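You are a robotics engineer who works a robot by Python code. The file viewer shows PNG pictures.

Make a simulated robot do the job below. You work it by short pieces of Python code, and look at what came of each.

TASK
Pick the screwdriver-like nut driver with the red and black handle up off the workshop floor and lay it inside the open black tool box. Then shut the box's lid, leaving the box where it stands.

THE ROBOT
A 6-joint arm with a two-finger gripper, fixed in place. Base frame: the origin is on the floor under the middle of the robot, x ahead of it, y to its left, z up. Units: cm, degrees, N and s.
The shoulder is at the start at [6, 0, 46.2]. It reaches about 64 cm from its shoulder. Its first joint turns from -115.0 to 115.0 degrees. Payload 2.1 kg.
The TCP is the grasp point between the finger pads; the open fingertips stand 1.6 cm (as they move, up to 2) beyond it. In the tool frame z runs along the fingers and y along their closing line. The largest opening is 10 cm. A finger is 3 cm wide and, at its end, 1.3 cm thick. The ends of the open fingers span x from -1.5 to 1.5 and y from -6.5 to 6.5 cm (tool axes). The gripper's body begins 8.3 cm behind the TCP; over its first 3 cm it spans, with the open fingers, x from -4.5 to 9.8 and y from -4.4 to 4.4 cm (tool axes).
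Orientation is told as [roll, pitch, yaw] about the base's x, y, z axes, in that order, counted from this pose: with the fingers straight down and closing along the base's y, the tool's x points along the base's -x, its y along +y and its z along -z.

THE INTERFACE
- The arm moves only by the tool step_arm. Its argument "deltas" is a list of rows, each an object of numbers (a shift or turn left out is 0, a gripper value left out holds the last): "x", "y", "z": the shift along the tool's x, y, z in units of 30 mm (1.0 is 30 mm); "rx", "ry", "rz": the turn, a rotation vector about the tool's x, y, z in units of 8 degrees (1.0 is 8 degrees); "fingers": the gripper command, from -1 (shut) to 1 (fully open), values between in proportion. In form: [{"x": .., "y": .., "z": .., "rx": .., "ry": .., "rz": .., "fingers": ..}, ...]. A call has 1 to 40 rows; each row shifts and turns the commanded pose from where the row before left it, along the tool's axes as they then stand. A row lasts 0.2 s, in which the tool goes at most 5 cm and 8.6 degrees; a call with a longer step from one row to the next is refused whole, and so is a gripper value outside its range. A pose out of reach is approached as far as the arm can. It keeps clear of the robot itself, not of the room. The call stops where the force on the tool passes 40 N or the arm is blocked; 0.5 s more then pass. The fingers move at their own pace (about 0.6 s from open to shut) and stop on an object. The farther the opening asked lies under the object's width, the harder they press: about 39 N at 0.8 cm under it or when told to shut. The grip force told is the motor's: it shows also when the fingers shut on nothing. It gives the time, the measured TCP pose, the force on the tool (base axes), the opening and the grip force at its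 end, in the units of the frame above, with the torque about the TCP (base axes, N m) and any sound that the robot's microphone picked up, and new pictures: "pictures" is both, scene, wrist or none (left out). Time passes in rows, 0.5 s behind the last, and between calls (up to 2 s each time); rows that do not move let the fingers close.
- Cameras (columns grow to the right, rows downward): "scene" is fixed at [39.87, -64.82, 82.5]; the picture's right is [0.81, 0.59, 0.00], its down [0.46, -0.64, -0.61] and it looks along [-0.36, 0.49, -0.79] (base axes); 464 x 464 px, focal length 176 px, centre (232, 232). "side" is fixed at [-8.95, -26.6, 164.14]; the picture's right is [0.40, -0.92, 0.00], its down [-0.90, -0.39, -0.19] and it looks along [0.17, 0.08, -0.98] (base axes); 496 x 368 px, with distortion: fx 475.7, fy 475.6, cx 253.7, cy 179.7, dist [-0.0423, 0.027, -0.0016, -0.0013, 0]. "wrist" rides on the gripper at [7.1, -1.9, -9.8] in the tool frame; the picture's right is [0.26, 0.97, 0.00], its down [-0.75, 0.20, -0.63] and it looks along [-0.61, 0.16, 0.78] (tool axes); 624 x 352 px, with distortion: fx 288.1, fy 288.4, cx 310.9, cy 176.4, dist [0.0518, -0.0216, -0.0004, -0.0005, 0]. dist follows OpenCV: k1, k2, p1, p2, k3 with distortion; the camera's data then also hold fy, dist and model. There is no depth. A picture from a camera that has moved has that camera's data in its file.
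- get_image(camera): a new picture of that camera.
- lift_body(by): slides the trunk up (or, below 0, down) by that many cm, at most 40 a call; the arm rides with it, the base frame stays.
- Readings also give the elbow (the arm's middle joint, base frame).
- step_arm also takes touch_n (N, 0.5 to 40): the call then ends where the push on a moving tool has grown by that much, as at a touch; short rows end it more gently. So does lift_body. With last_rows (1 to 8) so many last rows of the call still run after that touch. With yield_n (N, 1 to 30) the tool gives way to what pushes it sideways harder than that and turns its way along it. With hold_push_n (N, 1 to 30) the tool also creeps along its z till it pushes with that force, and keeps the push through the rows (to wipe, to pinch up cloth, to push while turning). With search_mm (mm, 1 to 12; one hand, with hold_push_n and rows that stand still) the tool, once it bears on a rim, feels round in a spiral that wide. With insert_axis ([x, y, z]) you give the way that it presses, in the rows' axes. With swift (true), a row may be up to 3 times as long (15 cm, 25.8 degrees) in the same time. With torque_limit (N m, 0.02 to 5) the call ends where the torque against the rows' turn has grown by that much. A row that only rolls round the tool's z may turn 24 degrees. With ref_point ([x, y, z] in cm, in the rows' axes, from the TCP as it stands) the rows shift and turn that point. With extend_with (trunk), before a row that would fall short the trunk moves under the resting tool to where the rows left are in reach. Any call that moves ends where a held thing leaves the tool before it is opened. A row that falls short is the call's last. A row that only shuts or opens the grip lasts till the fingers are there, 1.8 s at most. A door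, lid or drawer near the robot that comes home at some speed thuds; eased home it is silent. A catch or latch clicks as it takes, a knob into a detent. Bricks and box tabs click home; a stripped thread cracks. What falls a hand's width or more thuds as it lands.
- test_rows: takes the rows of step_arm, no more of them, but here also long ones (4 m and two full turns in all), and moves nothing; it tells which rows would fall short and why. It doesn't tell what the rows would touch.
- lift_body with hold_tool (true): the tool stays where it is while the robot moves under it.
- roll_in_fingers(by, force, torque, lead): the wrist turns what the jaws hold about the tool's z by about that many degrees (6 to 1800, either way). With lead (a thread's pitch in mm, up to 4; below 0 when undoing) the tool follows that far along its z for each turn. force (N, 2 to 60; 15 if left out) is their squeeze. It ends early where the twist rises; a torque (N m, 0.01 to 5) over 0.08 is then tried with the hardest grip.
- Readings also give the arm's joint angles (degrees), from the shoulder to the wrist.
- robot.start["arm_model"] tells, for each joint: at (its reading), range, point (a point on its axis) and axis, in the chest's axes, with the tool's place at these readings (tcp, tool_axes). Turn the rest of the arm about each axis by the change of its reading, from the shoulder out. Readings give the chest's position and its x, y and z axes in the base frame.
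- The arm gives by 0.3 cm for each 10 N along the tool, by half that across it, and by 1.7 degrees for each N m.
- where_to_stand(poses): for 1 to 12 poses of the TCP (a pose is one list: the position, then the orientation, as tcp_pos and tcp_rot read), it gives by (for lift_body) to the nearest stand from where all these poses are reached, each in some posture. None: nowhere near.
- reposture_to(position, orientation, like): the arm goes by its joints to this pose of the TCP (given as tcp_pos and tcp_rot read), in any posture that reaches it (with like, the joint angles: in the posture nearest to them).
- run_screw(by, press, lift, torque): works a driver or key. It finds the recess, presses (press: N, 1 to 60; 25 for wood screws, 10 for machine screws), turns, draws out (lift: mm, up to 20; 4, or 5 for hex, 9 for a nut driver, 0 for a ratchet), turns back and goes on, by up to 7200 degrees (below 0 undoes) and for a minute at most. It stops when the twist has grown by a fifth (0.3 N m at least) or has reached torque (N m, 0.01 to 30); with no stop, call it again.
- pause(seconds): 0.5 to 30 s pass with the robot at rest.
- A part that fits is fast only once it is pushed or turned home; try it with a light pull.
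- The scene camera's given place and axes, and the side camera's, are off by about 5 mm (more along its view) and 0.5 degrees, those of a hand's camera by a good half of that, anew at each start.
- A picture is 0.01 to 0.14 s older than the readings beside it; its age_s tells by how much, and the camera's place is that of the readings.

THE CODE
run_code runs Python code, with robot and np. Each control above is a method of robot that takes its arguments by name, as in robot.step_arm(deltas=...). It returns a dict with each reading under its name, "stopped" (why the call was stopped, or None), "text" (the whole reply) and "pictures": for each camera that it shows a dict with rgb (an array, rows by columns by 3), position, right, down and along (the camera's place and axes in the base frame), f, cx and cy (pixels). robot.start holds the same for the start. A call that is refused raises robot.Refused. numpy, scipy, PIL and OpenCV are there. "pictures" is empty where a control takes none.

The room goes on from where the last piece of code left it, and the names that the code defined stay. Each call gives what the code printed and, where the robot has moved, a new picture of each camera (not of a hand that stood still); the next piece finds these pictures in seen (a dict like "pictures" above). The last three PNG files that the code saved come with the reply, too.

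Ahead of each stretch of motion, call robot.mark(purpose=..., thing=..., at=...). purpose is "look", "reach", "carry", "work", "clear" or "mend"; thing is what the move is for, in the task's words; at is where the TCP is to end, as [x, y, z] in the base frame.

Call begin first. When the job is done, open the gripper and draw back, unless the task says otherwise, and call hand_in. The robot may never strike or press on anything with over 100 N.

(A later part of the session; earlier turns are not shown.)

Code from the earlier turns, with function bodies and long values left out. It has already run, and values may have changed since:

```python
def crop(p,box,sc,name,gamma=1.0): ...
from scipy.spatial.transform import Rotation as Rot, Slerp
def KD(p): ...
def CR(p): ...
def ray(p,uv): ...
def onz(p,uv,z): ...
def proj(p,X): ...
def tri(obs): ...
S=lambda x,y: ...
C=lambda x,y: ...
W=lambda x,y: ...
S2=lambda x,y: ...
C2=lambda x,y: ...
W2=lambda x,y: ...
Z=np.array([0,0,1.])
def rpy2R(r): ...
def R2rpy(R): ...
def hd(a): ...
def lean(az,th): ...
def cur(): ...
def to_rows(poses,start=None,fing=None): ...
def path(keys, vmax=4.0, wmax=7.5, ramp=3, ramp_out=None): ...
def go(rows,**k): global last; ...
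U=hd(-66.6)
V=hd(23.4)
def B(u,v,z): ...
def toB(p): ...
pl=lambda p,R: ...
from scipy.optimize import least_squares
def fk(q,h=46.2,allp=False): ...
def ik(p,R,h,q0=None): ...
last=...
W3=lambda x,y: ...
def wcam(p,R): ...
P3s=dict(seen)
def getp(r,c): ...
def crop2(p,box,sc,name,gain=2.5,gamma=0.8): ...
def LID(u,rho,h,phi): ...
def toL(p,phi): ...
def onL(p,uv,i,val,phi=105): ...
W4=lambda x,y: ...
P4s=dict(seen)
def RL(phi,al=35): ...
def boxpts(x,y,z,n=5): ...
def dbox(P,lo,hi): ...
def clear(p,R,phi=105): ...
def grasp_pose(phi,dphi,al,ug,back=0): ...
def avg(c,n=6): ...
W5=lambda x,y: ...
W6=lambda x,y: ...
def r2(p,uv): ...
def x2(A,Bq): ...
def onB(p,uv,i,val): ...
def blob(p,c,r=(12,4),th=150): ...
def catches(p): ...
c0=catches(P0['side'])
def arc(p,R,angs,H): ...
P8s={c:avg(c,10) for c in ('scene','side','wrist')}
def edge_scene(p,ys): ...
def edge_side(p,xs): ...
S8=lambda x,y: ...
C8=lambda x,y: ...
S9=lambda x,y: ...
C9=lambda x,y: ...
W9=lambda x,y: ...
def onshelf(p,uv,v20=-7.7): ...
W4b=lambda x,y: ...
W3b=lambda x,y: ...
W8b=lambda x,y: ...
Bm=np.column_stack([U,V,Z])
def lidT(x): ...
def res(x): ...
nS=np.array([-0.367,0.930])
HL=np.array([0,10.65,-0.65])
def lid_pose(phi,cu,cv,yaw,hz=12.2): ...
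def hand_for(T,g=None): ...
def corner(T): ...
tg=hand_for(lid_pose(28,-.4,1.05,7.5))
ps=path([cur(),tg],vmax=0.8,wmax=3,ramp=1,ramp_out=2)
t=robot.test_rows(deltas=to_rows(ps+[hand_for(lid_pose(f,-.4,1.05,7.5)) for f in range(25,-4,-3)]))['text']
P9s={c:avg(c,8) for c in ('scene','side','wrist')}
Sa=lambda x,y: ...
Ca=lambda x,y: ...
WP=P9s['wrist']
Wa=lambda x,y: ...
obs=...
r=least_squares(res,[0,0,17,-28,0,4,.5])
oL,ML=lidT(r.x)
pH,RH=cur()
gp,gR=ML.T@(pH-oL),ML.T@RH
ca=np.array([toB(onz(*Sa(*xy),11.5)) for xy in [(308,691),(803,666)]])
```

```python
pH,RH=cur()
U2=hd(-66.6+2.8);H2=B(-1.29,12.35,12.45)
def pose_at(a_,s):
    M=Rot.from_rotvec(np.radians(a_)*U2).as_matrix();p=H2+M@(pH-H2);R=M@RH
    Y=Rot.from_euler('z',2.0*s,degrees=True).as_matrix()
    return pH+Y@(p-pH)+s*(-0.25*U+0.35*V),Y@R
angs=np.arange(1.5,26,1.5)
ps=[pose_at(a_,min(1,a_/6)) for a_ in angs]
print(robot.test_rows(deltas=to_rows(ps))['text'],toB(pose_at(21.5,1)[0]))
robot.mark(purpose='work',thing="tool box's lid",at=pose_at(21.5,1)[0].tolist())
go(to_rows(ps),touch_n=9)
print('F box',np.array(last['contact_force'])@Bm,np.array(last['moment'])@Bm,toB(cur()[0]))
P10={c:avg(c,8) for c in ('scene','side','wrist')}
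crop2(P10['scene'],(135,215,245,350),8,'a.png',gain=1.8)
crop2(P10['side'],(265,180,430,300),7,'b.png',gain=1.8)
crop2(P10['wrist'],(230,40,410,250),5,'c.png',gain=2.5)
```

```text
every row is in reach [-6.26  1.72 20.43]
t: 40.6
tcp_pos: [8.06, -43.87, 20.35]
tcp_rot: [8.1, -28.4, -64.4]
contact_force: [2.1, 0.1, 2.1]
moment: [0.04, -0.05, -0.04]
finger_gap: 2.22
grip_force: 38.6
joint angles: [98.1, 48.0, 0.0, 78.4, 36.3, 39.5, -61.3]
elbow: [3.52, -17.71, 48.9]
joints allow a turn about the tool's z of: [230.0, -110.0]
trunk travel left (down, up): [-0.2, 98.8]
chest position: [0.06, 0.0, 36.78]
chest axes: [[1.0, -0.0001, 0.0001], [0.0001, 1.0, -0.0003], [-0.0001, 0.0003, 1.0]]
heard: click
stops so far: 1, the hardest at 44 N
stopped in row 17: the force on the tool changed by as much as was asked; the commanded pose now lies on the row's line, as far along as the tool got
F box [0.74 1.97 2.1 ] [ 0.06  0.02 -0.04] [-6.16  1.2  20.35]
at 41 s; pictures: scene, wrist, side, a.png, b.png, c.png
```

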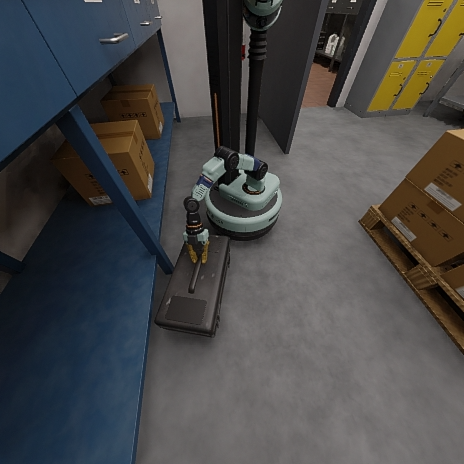

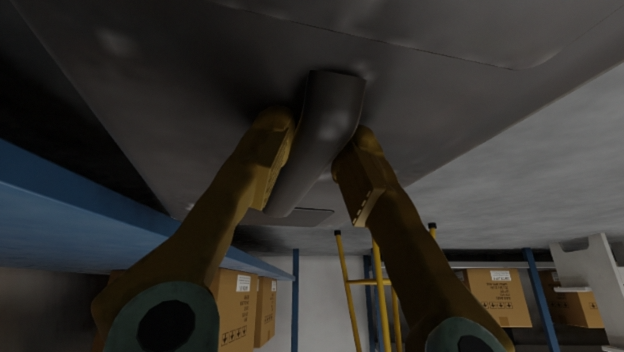

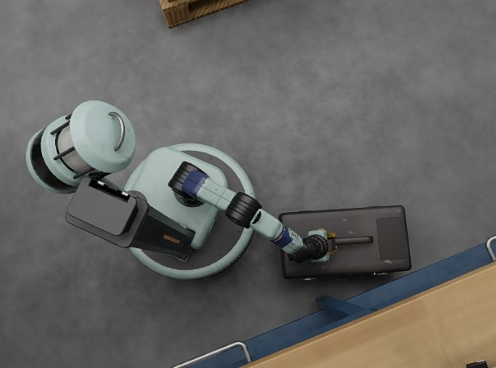

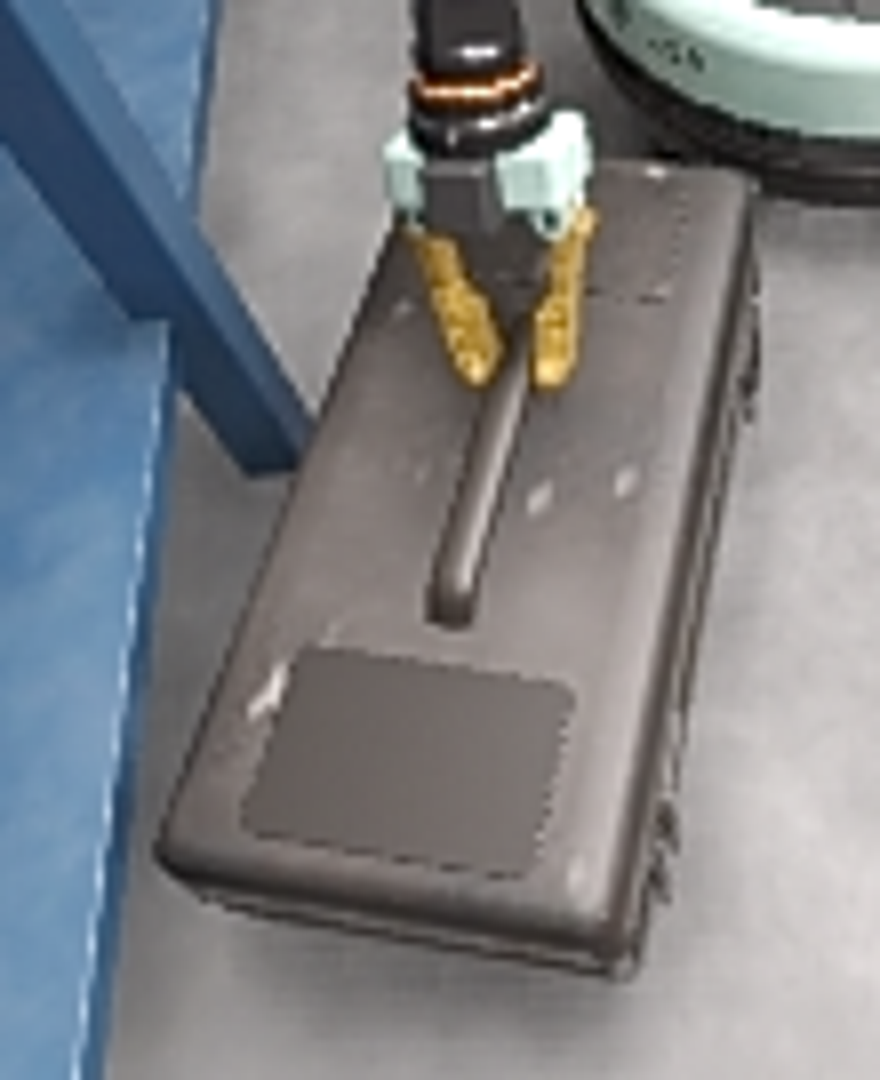

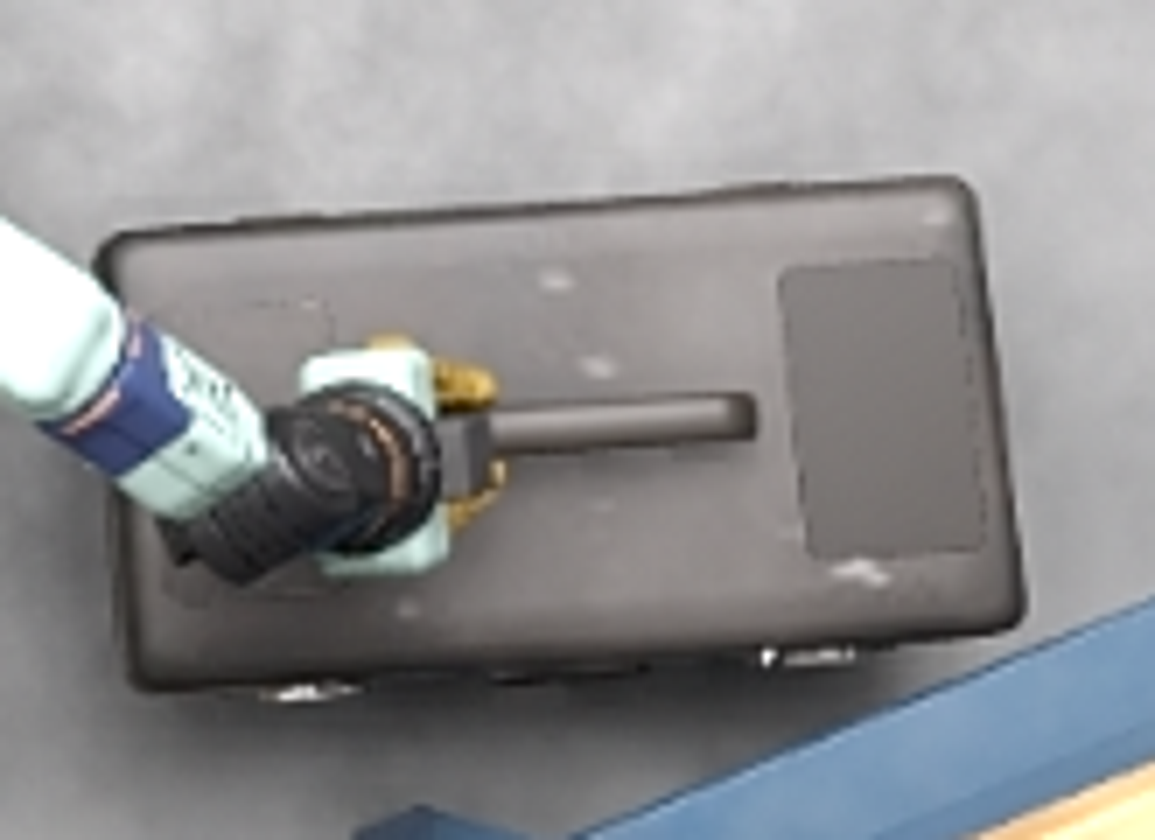

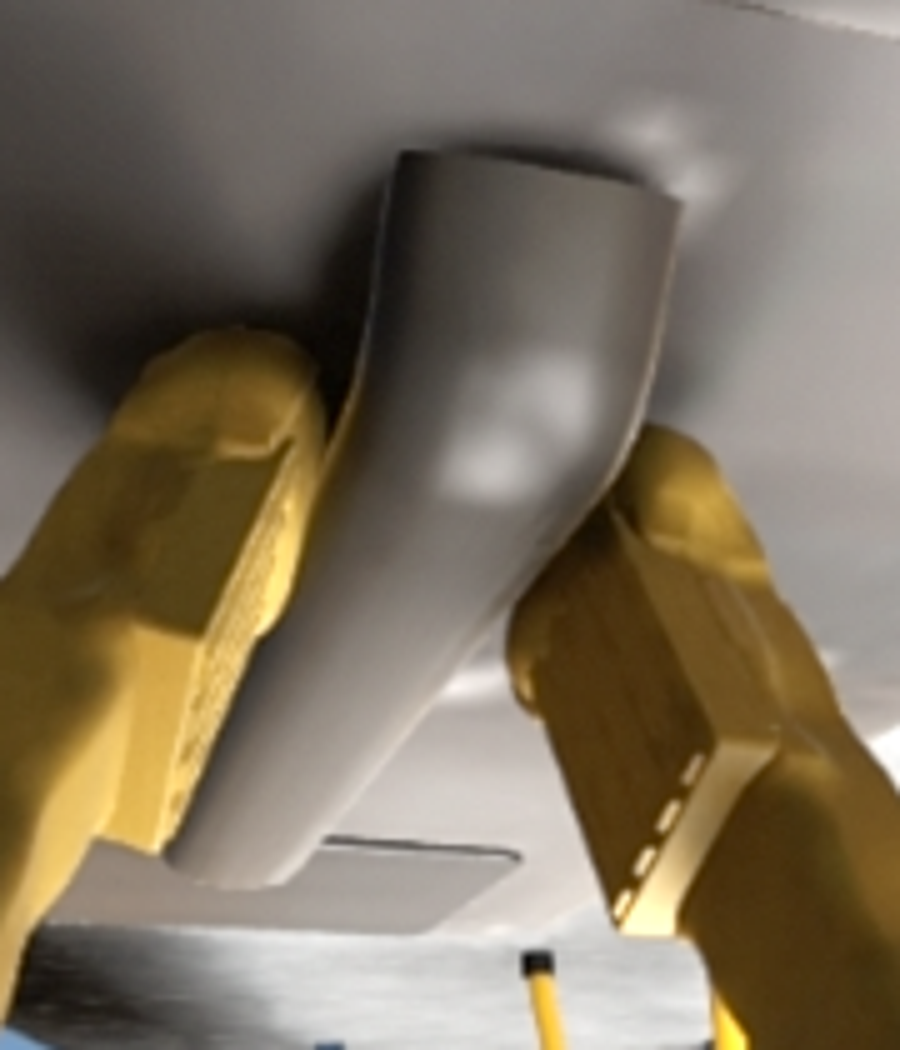

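```python
Sa=lambda x,y:(P10['side'],(265+x/7,180+y/7))
Ca=lambda x,y:(P10['scene'],(135+x/8,215+y/8))
WP=P10['wrist'];Wa=lambda x,y:(WP,(230+x/5,40+y/5))
obs=[((10.2,6.35,4.75),Sa(777,270)),((10.2,6.35,4.75),Ca(583,686)),((10.2,-6.35,4.75),Sa(808,561)),((10.2,-6.35,4.75),Ca(305,642)),
((18.3,-6.35,4.75),Sa(990,549)),((18.3,-6.35,4.75),Ca(235,833)),((18.3,6.35,4.75),Sa(956,257)),((18.3,6.35,4.75),Ca(535,884)),
((-10.2,6.35,4.75),Ca(668,303)),((-10.2,6.35,4.75),Sa(330,298)),
((10.2,6.35,4.75),Wa(526,854)),((18.3,6.35,4.75),Wa(425,934)),((-8.45,-1.15,4.5),Wa(399,151)),((-8.45,1.15,4.5),Wa(683,202))]
r=least_squares(res,[0,0,13,0,0,4,.5]);print(r.x,r.fun.round(1))
oL,ML=lidT(r.x);print(corner((oL,ML)))
crop2(P10['wrist'],(0,100,330,300),3.6,'a.png',gain=2.8)
crop2(P10['scene'],(145,305,230,345),14,'b.png',gain=2.2)
```

```text
[-0.59  1.92 13.22 -0.98  0.55  3.95  0.69] [-0.2 -0.4 -1.3  0.2  0.1 -0.9 -0.4  0.3  0.1 -1.  -0.   0.4 -0.2 -0.3 -1.   0.4 -0.8 -0.4 -1.4 -0.1 -0.4  0.  -0.8 -0.2 -0.1 -0.1  0.5  0.   0.4]
(array([20.07, -6.88, 12.7 ]), 0.55)
at 41 s; pictures: a.png, b.png
```

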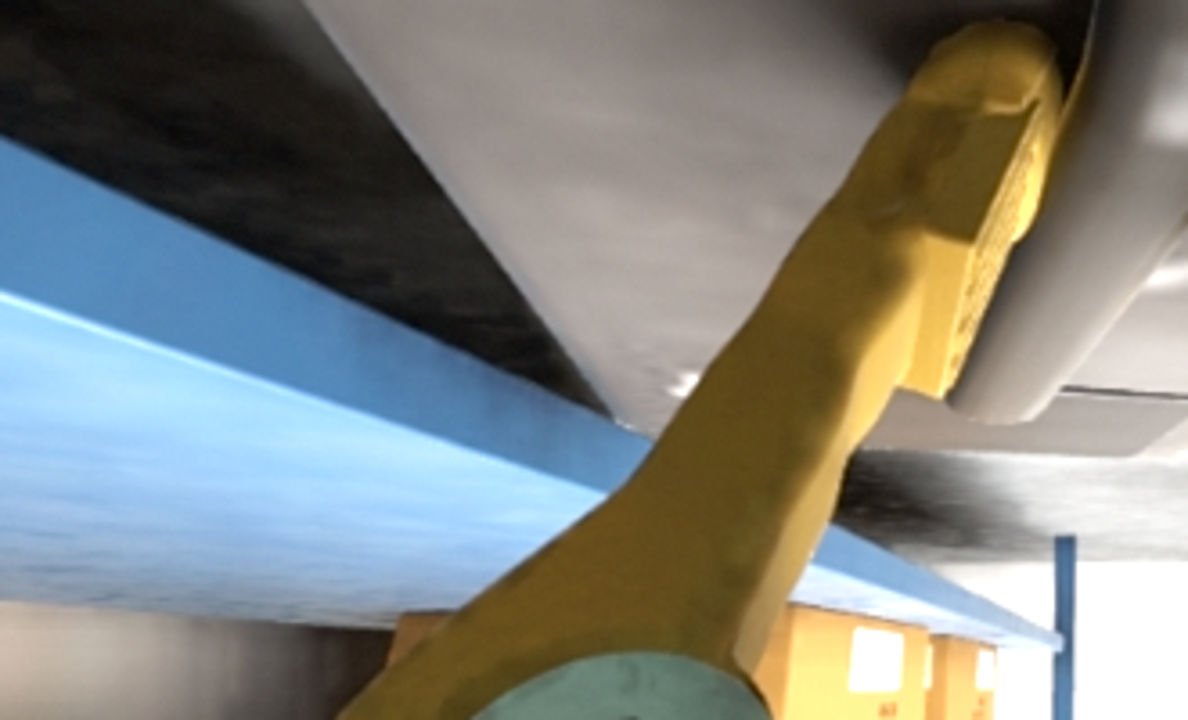

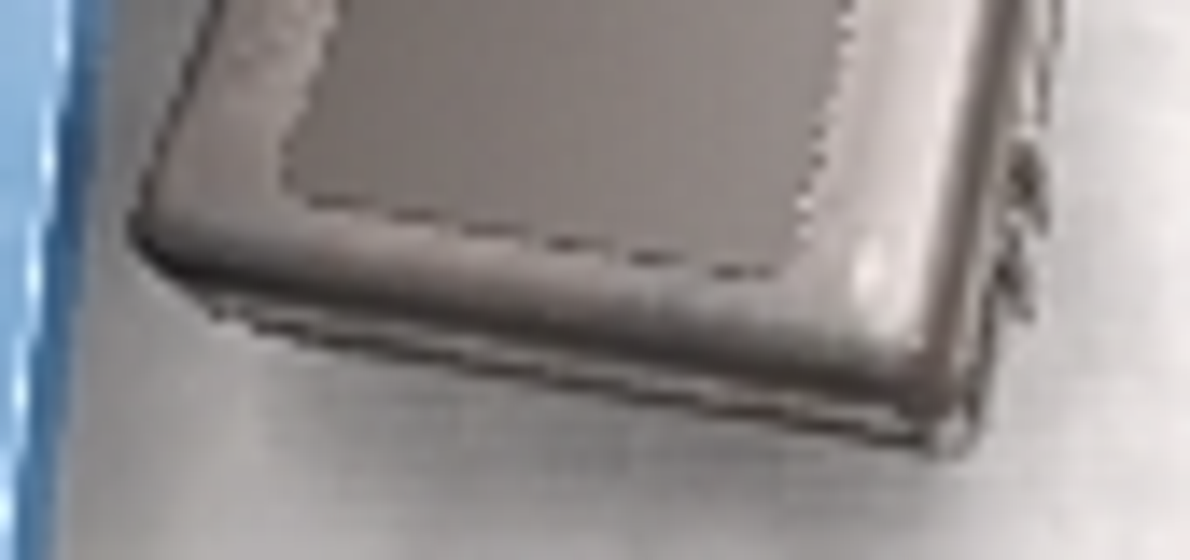

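```python
pH,RH=cur()
tg=(pH-1.05*V-0.1*U,Rot.from_euler('z',2.5,degrees=True).as_matrix()@RH)
robot.mark(purpose='mend',thing='tool box',at=tg[0].tolist())
go(to_rows(path([(pH,RH),tg],vmax=0.4,wmax=2,ramp=1,ramp_out=1)),touch_n=10)
print('F box',np.array(last['contact_force'])@Bm,toB(cur()[0]))
p,R=cur()
robot.mark(purpose='work',thing="tool box's lid",at=(p-0.4*Z).tolist())
go(to_rows([(p-Z*d,R) for d in (0.12,0.24,0.36,0.48,0.6)]),touch_n=12)
print('F box',np.array(last['contact_force'])@Bm,toB(cur()[0]))
crop2(avg('side'),(265,180,430,300),7,'b.png',gain=1.8)
```

```text
t: 41.8
tcp_pos: [7.19, -44.12, 20.25]
tcp_rot: [7.6, -28.5, -62.2]
contact_force: [4.6, 1.8, 2.1]
moment: [-0.1, -0.04, -0.07]
finger_gap: 2.22
grip_force: 39.2
joint angles: [99.7, 49.5, 0.0, 75.4, 35.5, 42.3, -63.4]
elbow: [2.9, -18.45, 48.82]
joints allow a turn about the tool's z of: [230.0, -110.0]
trunk travel left (down, up): [-0.2, 98.8]
chest position: [0.07, 0.01, 36.78]
chest axes: [[1.0, 0.0001, 0.0], [-0.0001, 1.0, -0.0004], [0.0, 0.0004, 1.0]]
stops so far: 1, the hardest at 44 N
F box [0.17 4.94 2.1 ] [-6.27  0.31 20.25]
t: 43.5
tcp_pos: [7.19, -44.12, 20.25]
tcp_rot: [7.5, -28.5, -62.2]
contact_force: [1.6, 1.8, 2.6]
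moment: [-0.05, -0.03, -0.09]
finger_gap: 2.22
grip_force: 39.1
joint angles: [99.7, 49.4, 0.0, 75.7, 35.9, 42.0, -63.8]
elbow: [2.8, -18.25, 48.66]
joints allow a turn about the tool's z of: [230.0, -110.0]
trunk travel left (down, up): [-0.2, 98.8]
chest position: [0.07, 0.0, 36.77]
chest axes: [[1.0, -0.0003, 0.0001], [0.0003, 1.0, -0.0003], [-0.0001, 0.0003, 1.0]]
stops so far: 1, the hardest at 44 N
stopped in row 5: the force on the tool changed by as much as was asked; the commanded pose now lies on the row's line, as far along as the tool got
F box [-1.02  2.18  2.6 ] [-6.27  0.31 20.25]
at 44 s; pictures: scene, wrist, side, b.png
```

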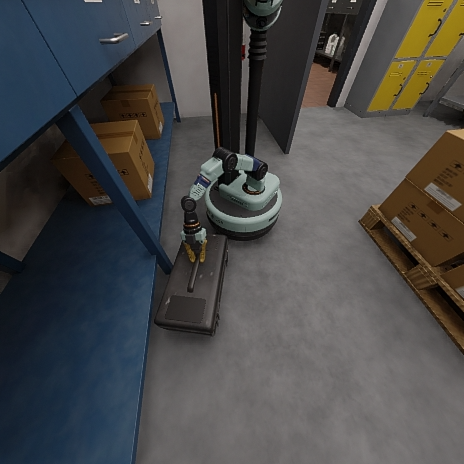

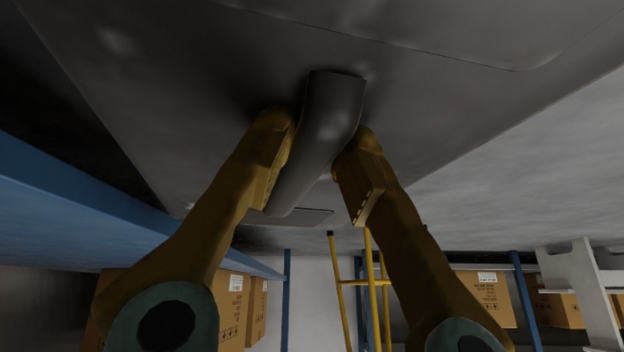

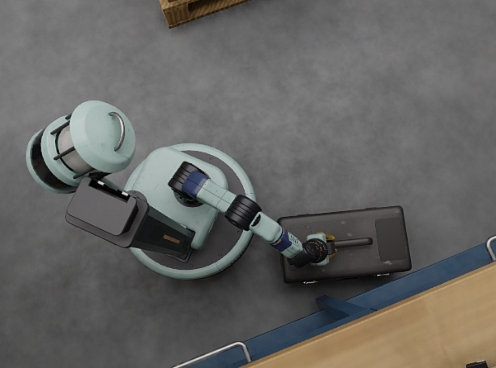

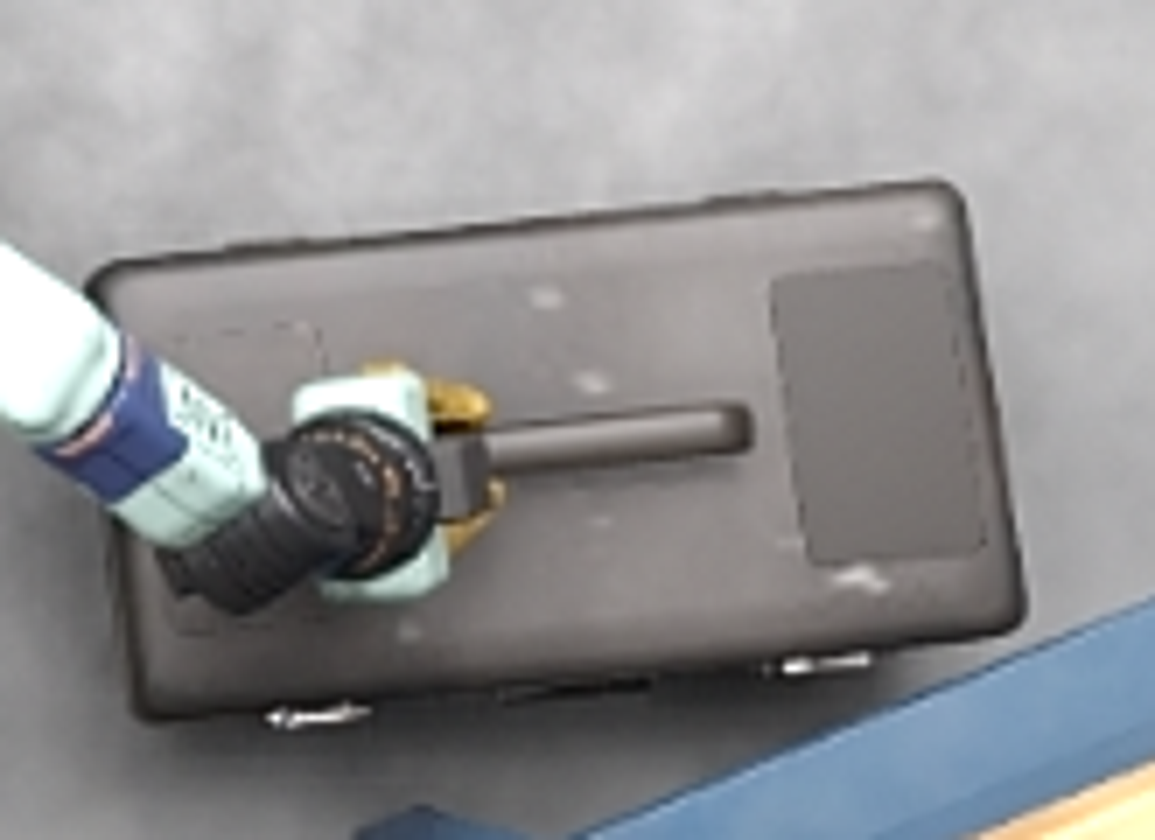

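```python
p,R=cur()
end=(B(-10,4,35),lean(-68,25))
ps=path([(p,R),(p+Z*4-0.7*U,R),end],vmax=3.5,ramp=2,ramp_out=2)
t=robot.test_rows(deltas=to_rows(ps))['text'];print(t)
if t.startswith('every'):
    robot.mark(purpose='clear',thing="tool box's lid",at=end[0].tolist())
    go([dict(fingers=-0.15)]+to_rows(ps,fing=[None,None]+[1.0]*(len(ps)-2)))
PE={c:avg(c,8) for c in ('scene','side')}
crop2(PE['scene'],(135,215,245,350),8,'a.png',gain=1.8)
crop2(PE['side'],(265,180,430,300),7,'b.png',gain=1.8)
```

```text
every row is in reach
t: 46.2
tcp_pos: [8.83, -39.38, 34.96]
tcp_rot: [-0.3, -24.7, -67.5]
contact_force: [-0.4, 0.0, -0.3]
moment: [-0.01, -0.02, -0.01]
finger_gap: 10.01
grip_force: 0.1
joint angles: [90.9, 20.7, 0.0, 80.9, 11.2, 55.8, -27.8]
elbow: [5.92, -10.4, 55.99]
joints allow a turn about the tool's z of: [200.0, -140.0]
trunk travel left (down, up): [-0.2, 98.8]
chest position: [0.07, 0.0, 36.78]
chest axes: [[1.0, 0.0, 0.0001], [0.0, 1.0, 0.0], [-0.0001, 0.0, 1.0]]
stops so far: 1, the hardest at 44 N
at 46 s; pictures: scene, wrist, side, a.png, b.png
```

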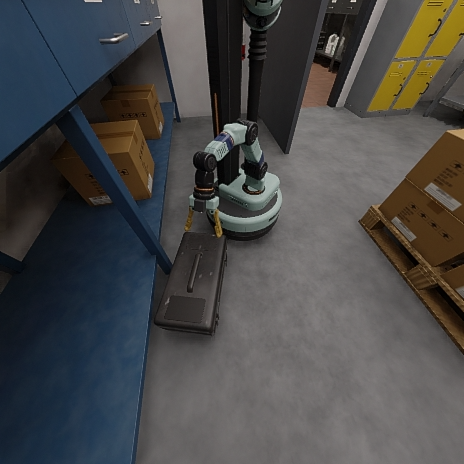

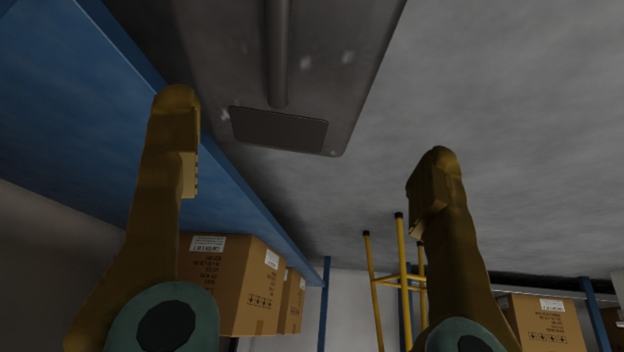

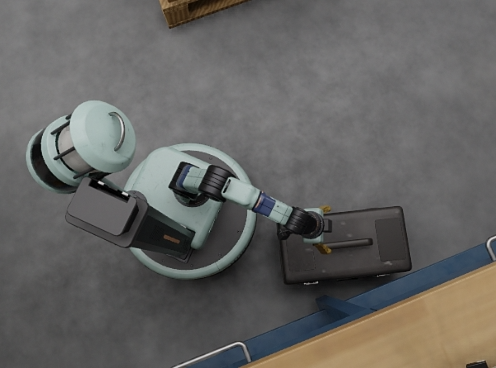

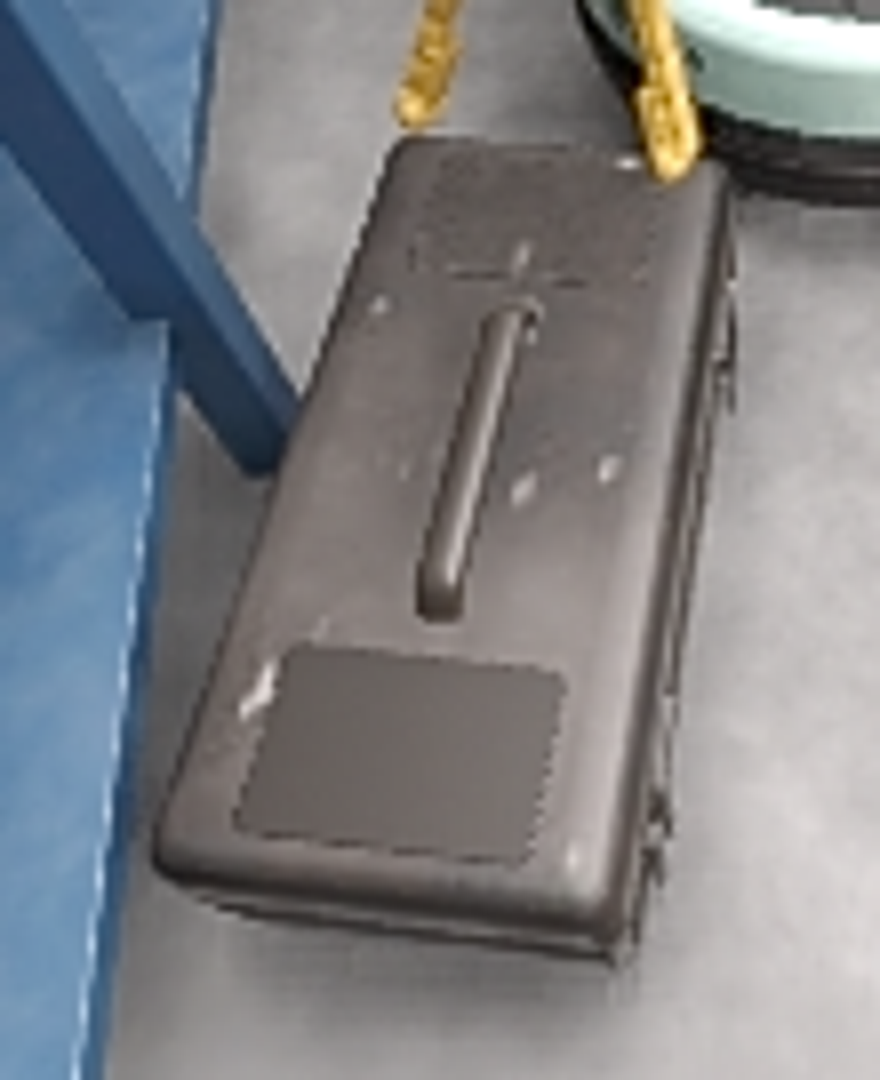

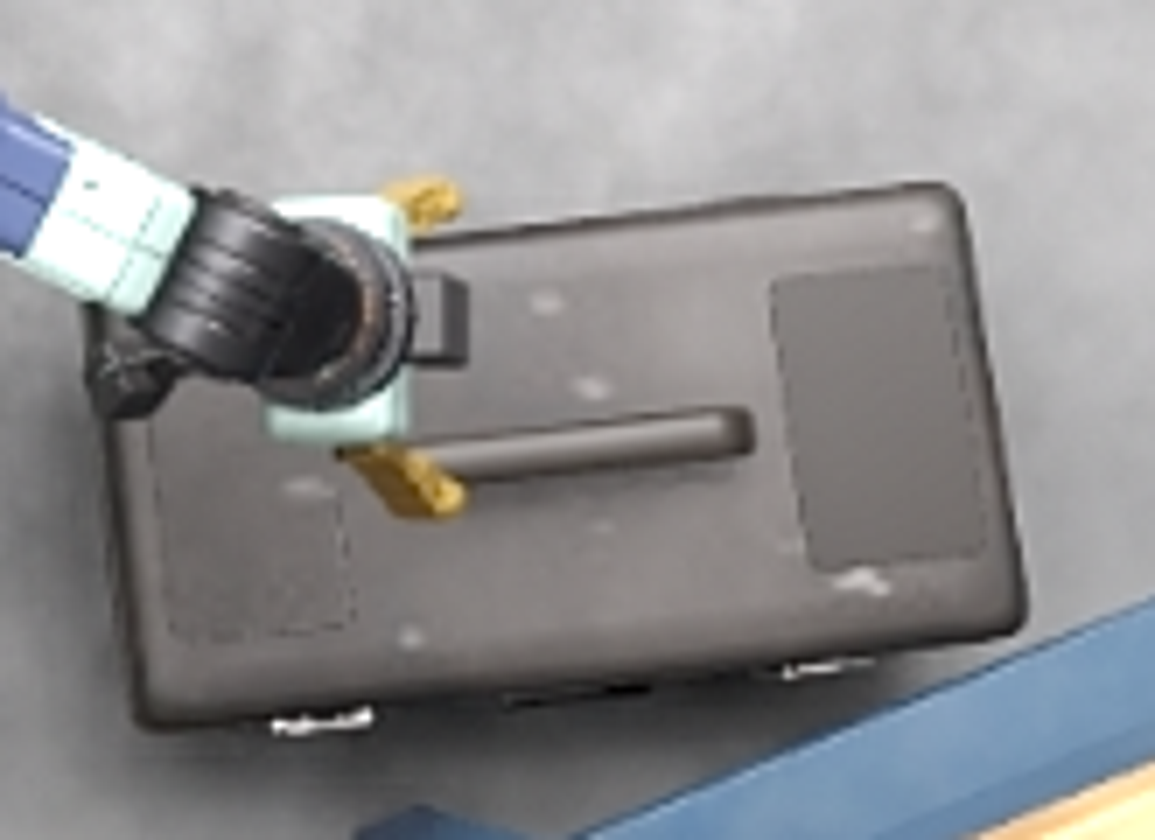

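```python
Sa=lambda x,y:(PE['side'],(265+x/7,180+y/7))
Ca=lambda x,y:(PE['scene'],(135+x/8,215+y/8))
WP=seen['wrist']
obs=[((10.2,6.35,4.75),Sa(767,282)),((10.2,6.35,4.75),Ca(570,675)),((10.2,-6.35,4.75),Sa(810,573)),((10.2,-6.35,4.75),Ca(291,641)),
((18.3,-6.35,4.75),Sa(992,554)),((18.3,-6.35,4.75),Ca(228,834)),((18.3,6.35,4.75),Sa(948,262)),((18.3,6.35,4.75),Ca(528,868)),
((-10.2,-6.35,4.75),Sa(358,625)),((-18.3,-6.35,4.75),Sa(173,643)),((-10.2,-6.35,4.75),Ca(403,268)),((-10.2,6.35,4.75),Ca(645,290)),
((10.2,6.35,4.75),(WP,(330,120))),((10.2,-6.35,4.75),(WP,(227,103.5))),((18.3,6.35,4.75),(WP,(321,154))),((18.3,-6.35,4.75),(WP,(235,141)))]
r=least_squares(res,[0,0,13,0,0,4,.5]);print(r.x,np.hypot(*r.x[:2]),abs(r.fun).max())
```

```text
[-0.69  0.8  12.81 -0.83  0.23  6.38  0.4 ] 1.052855431469747 1.2535574349275294
at 46 s; pictures: none, as the robot has not moved
```

Request:
hand_in()

```text
Handed in.
```

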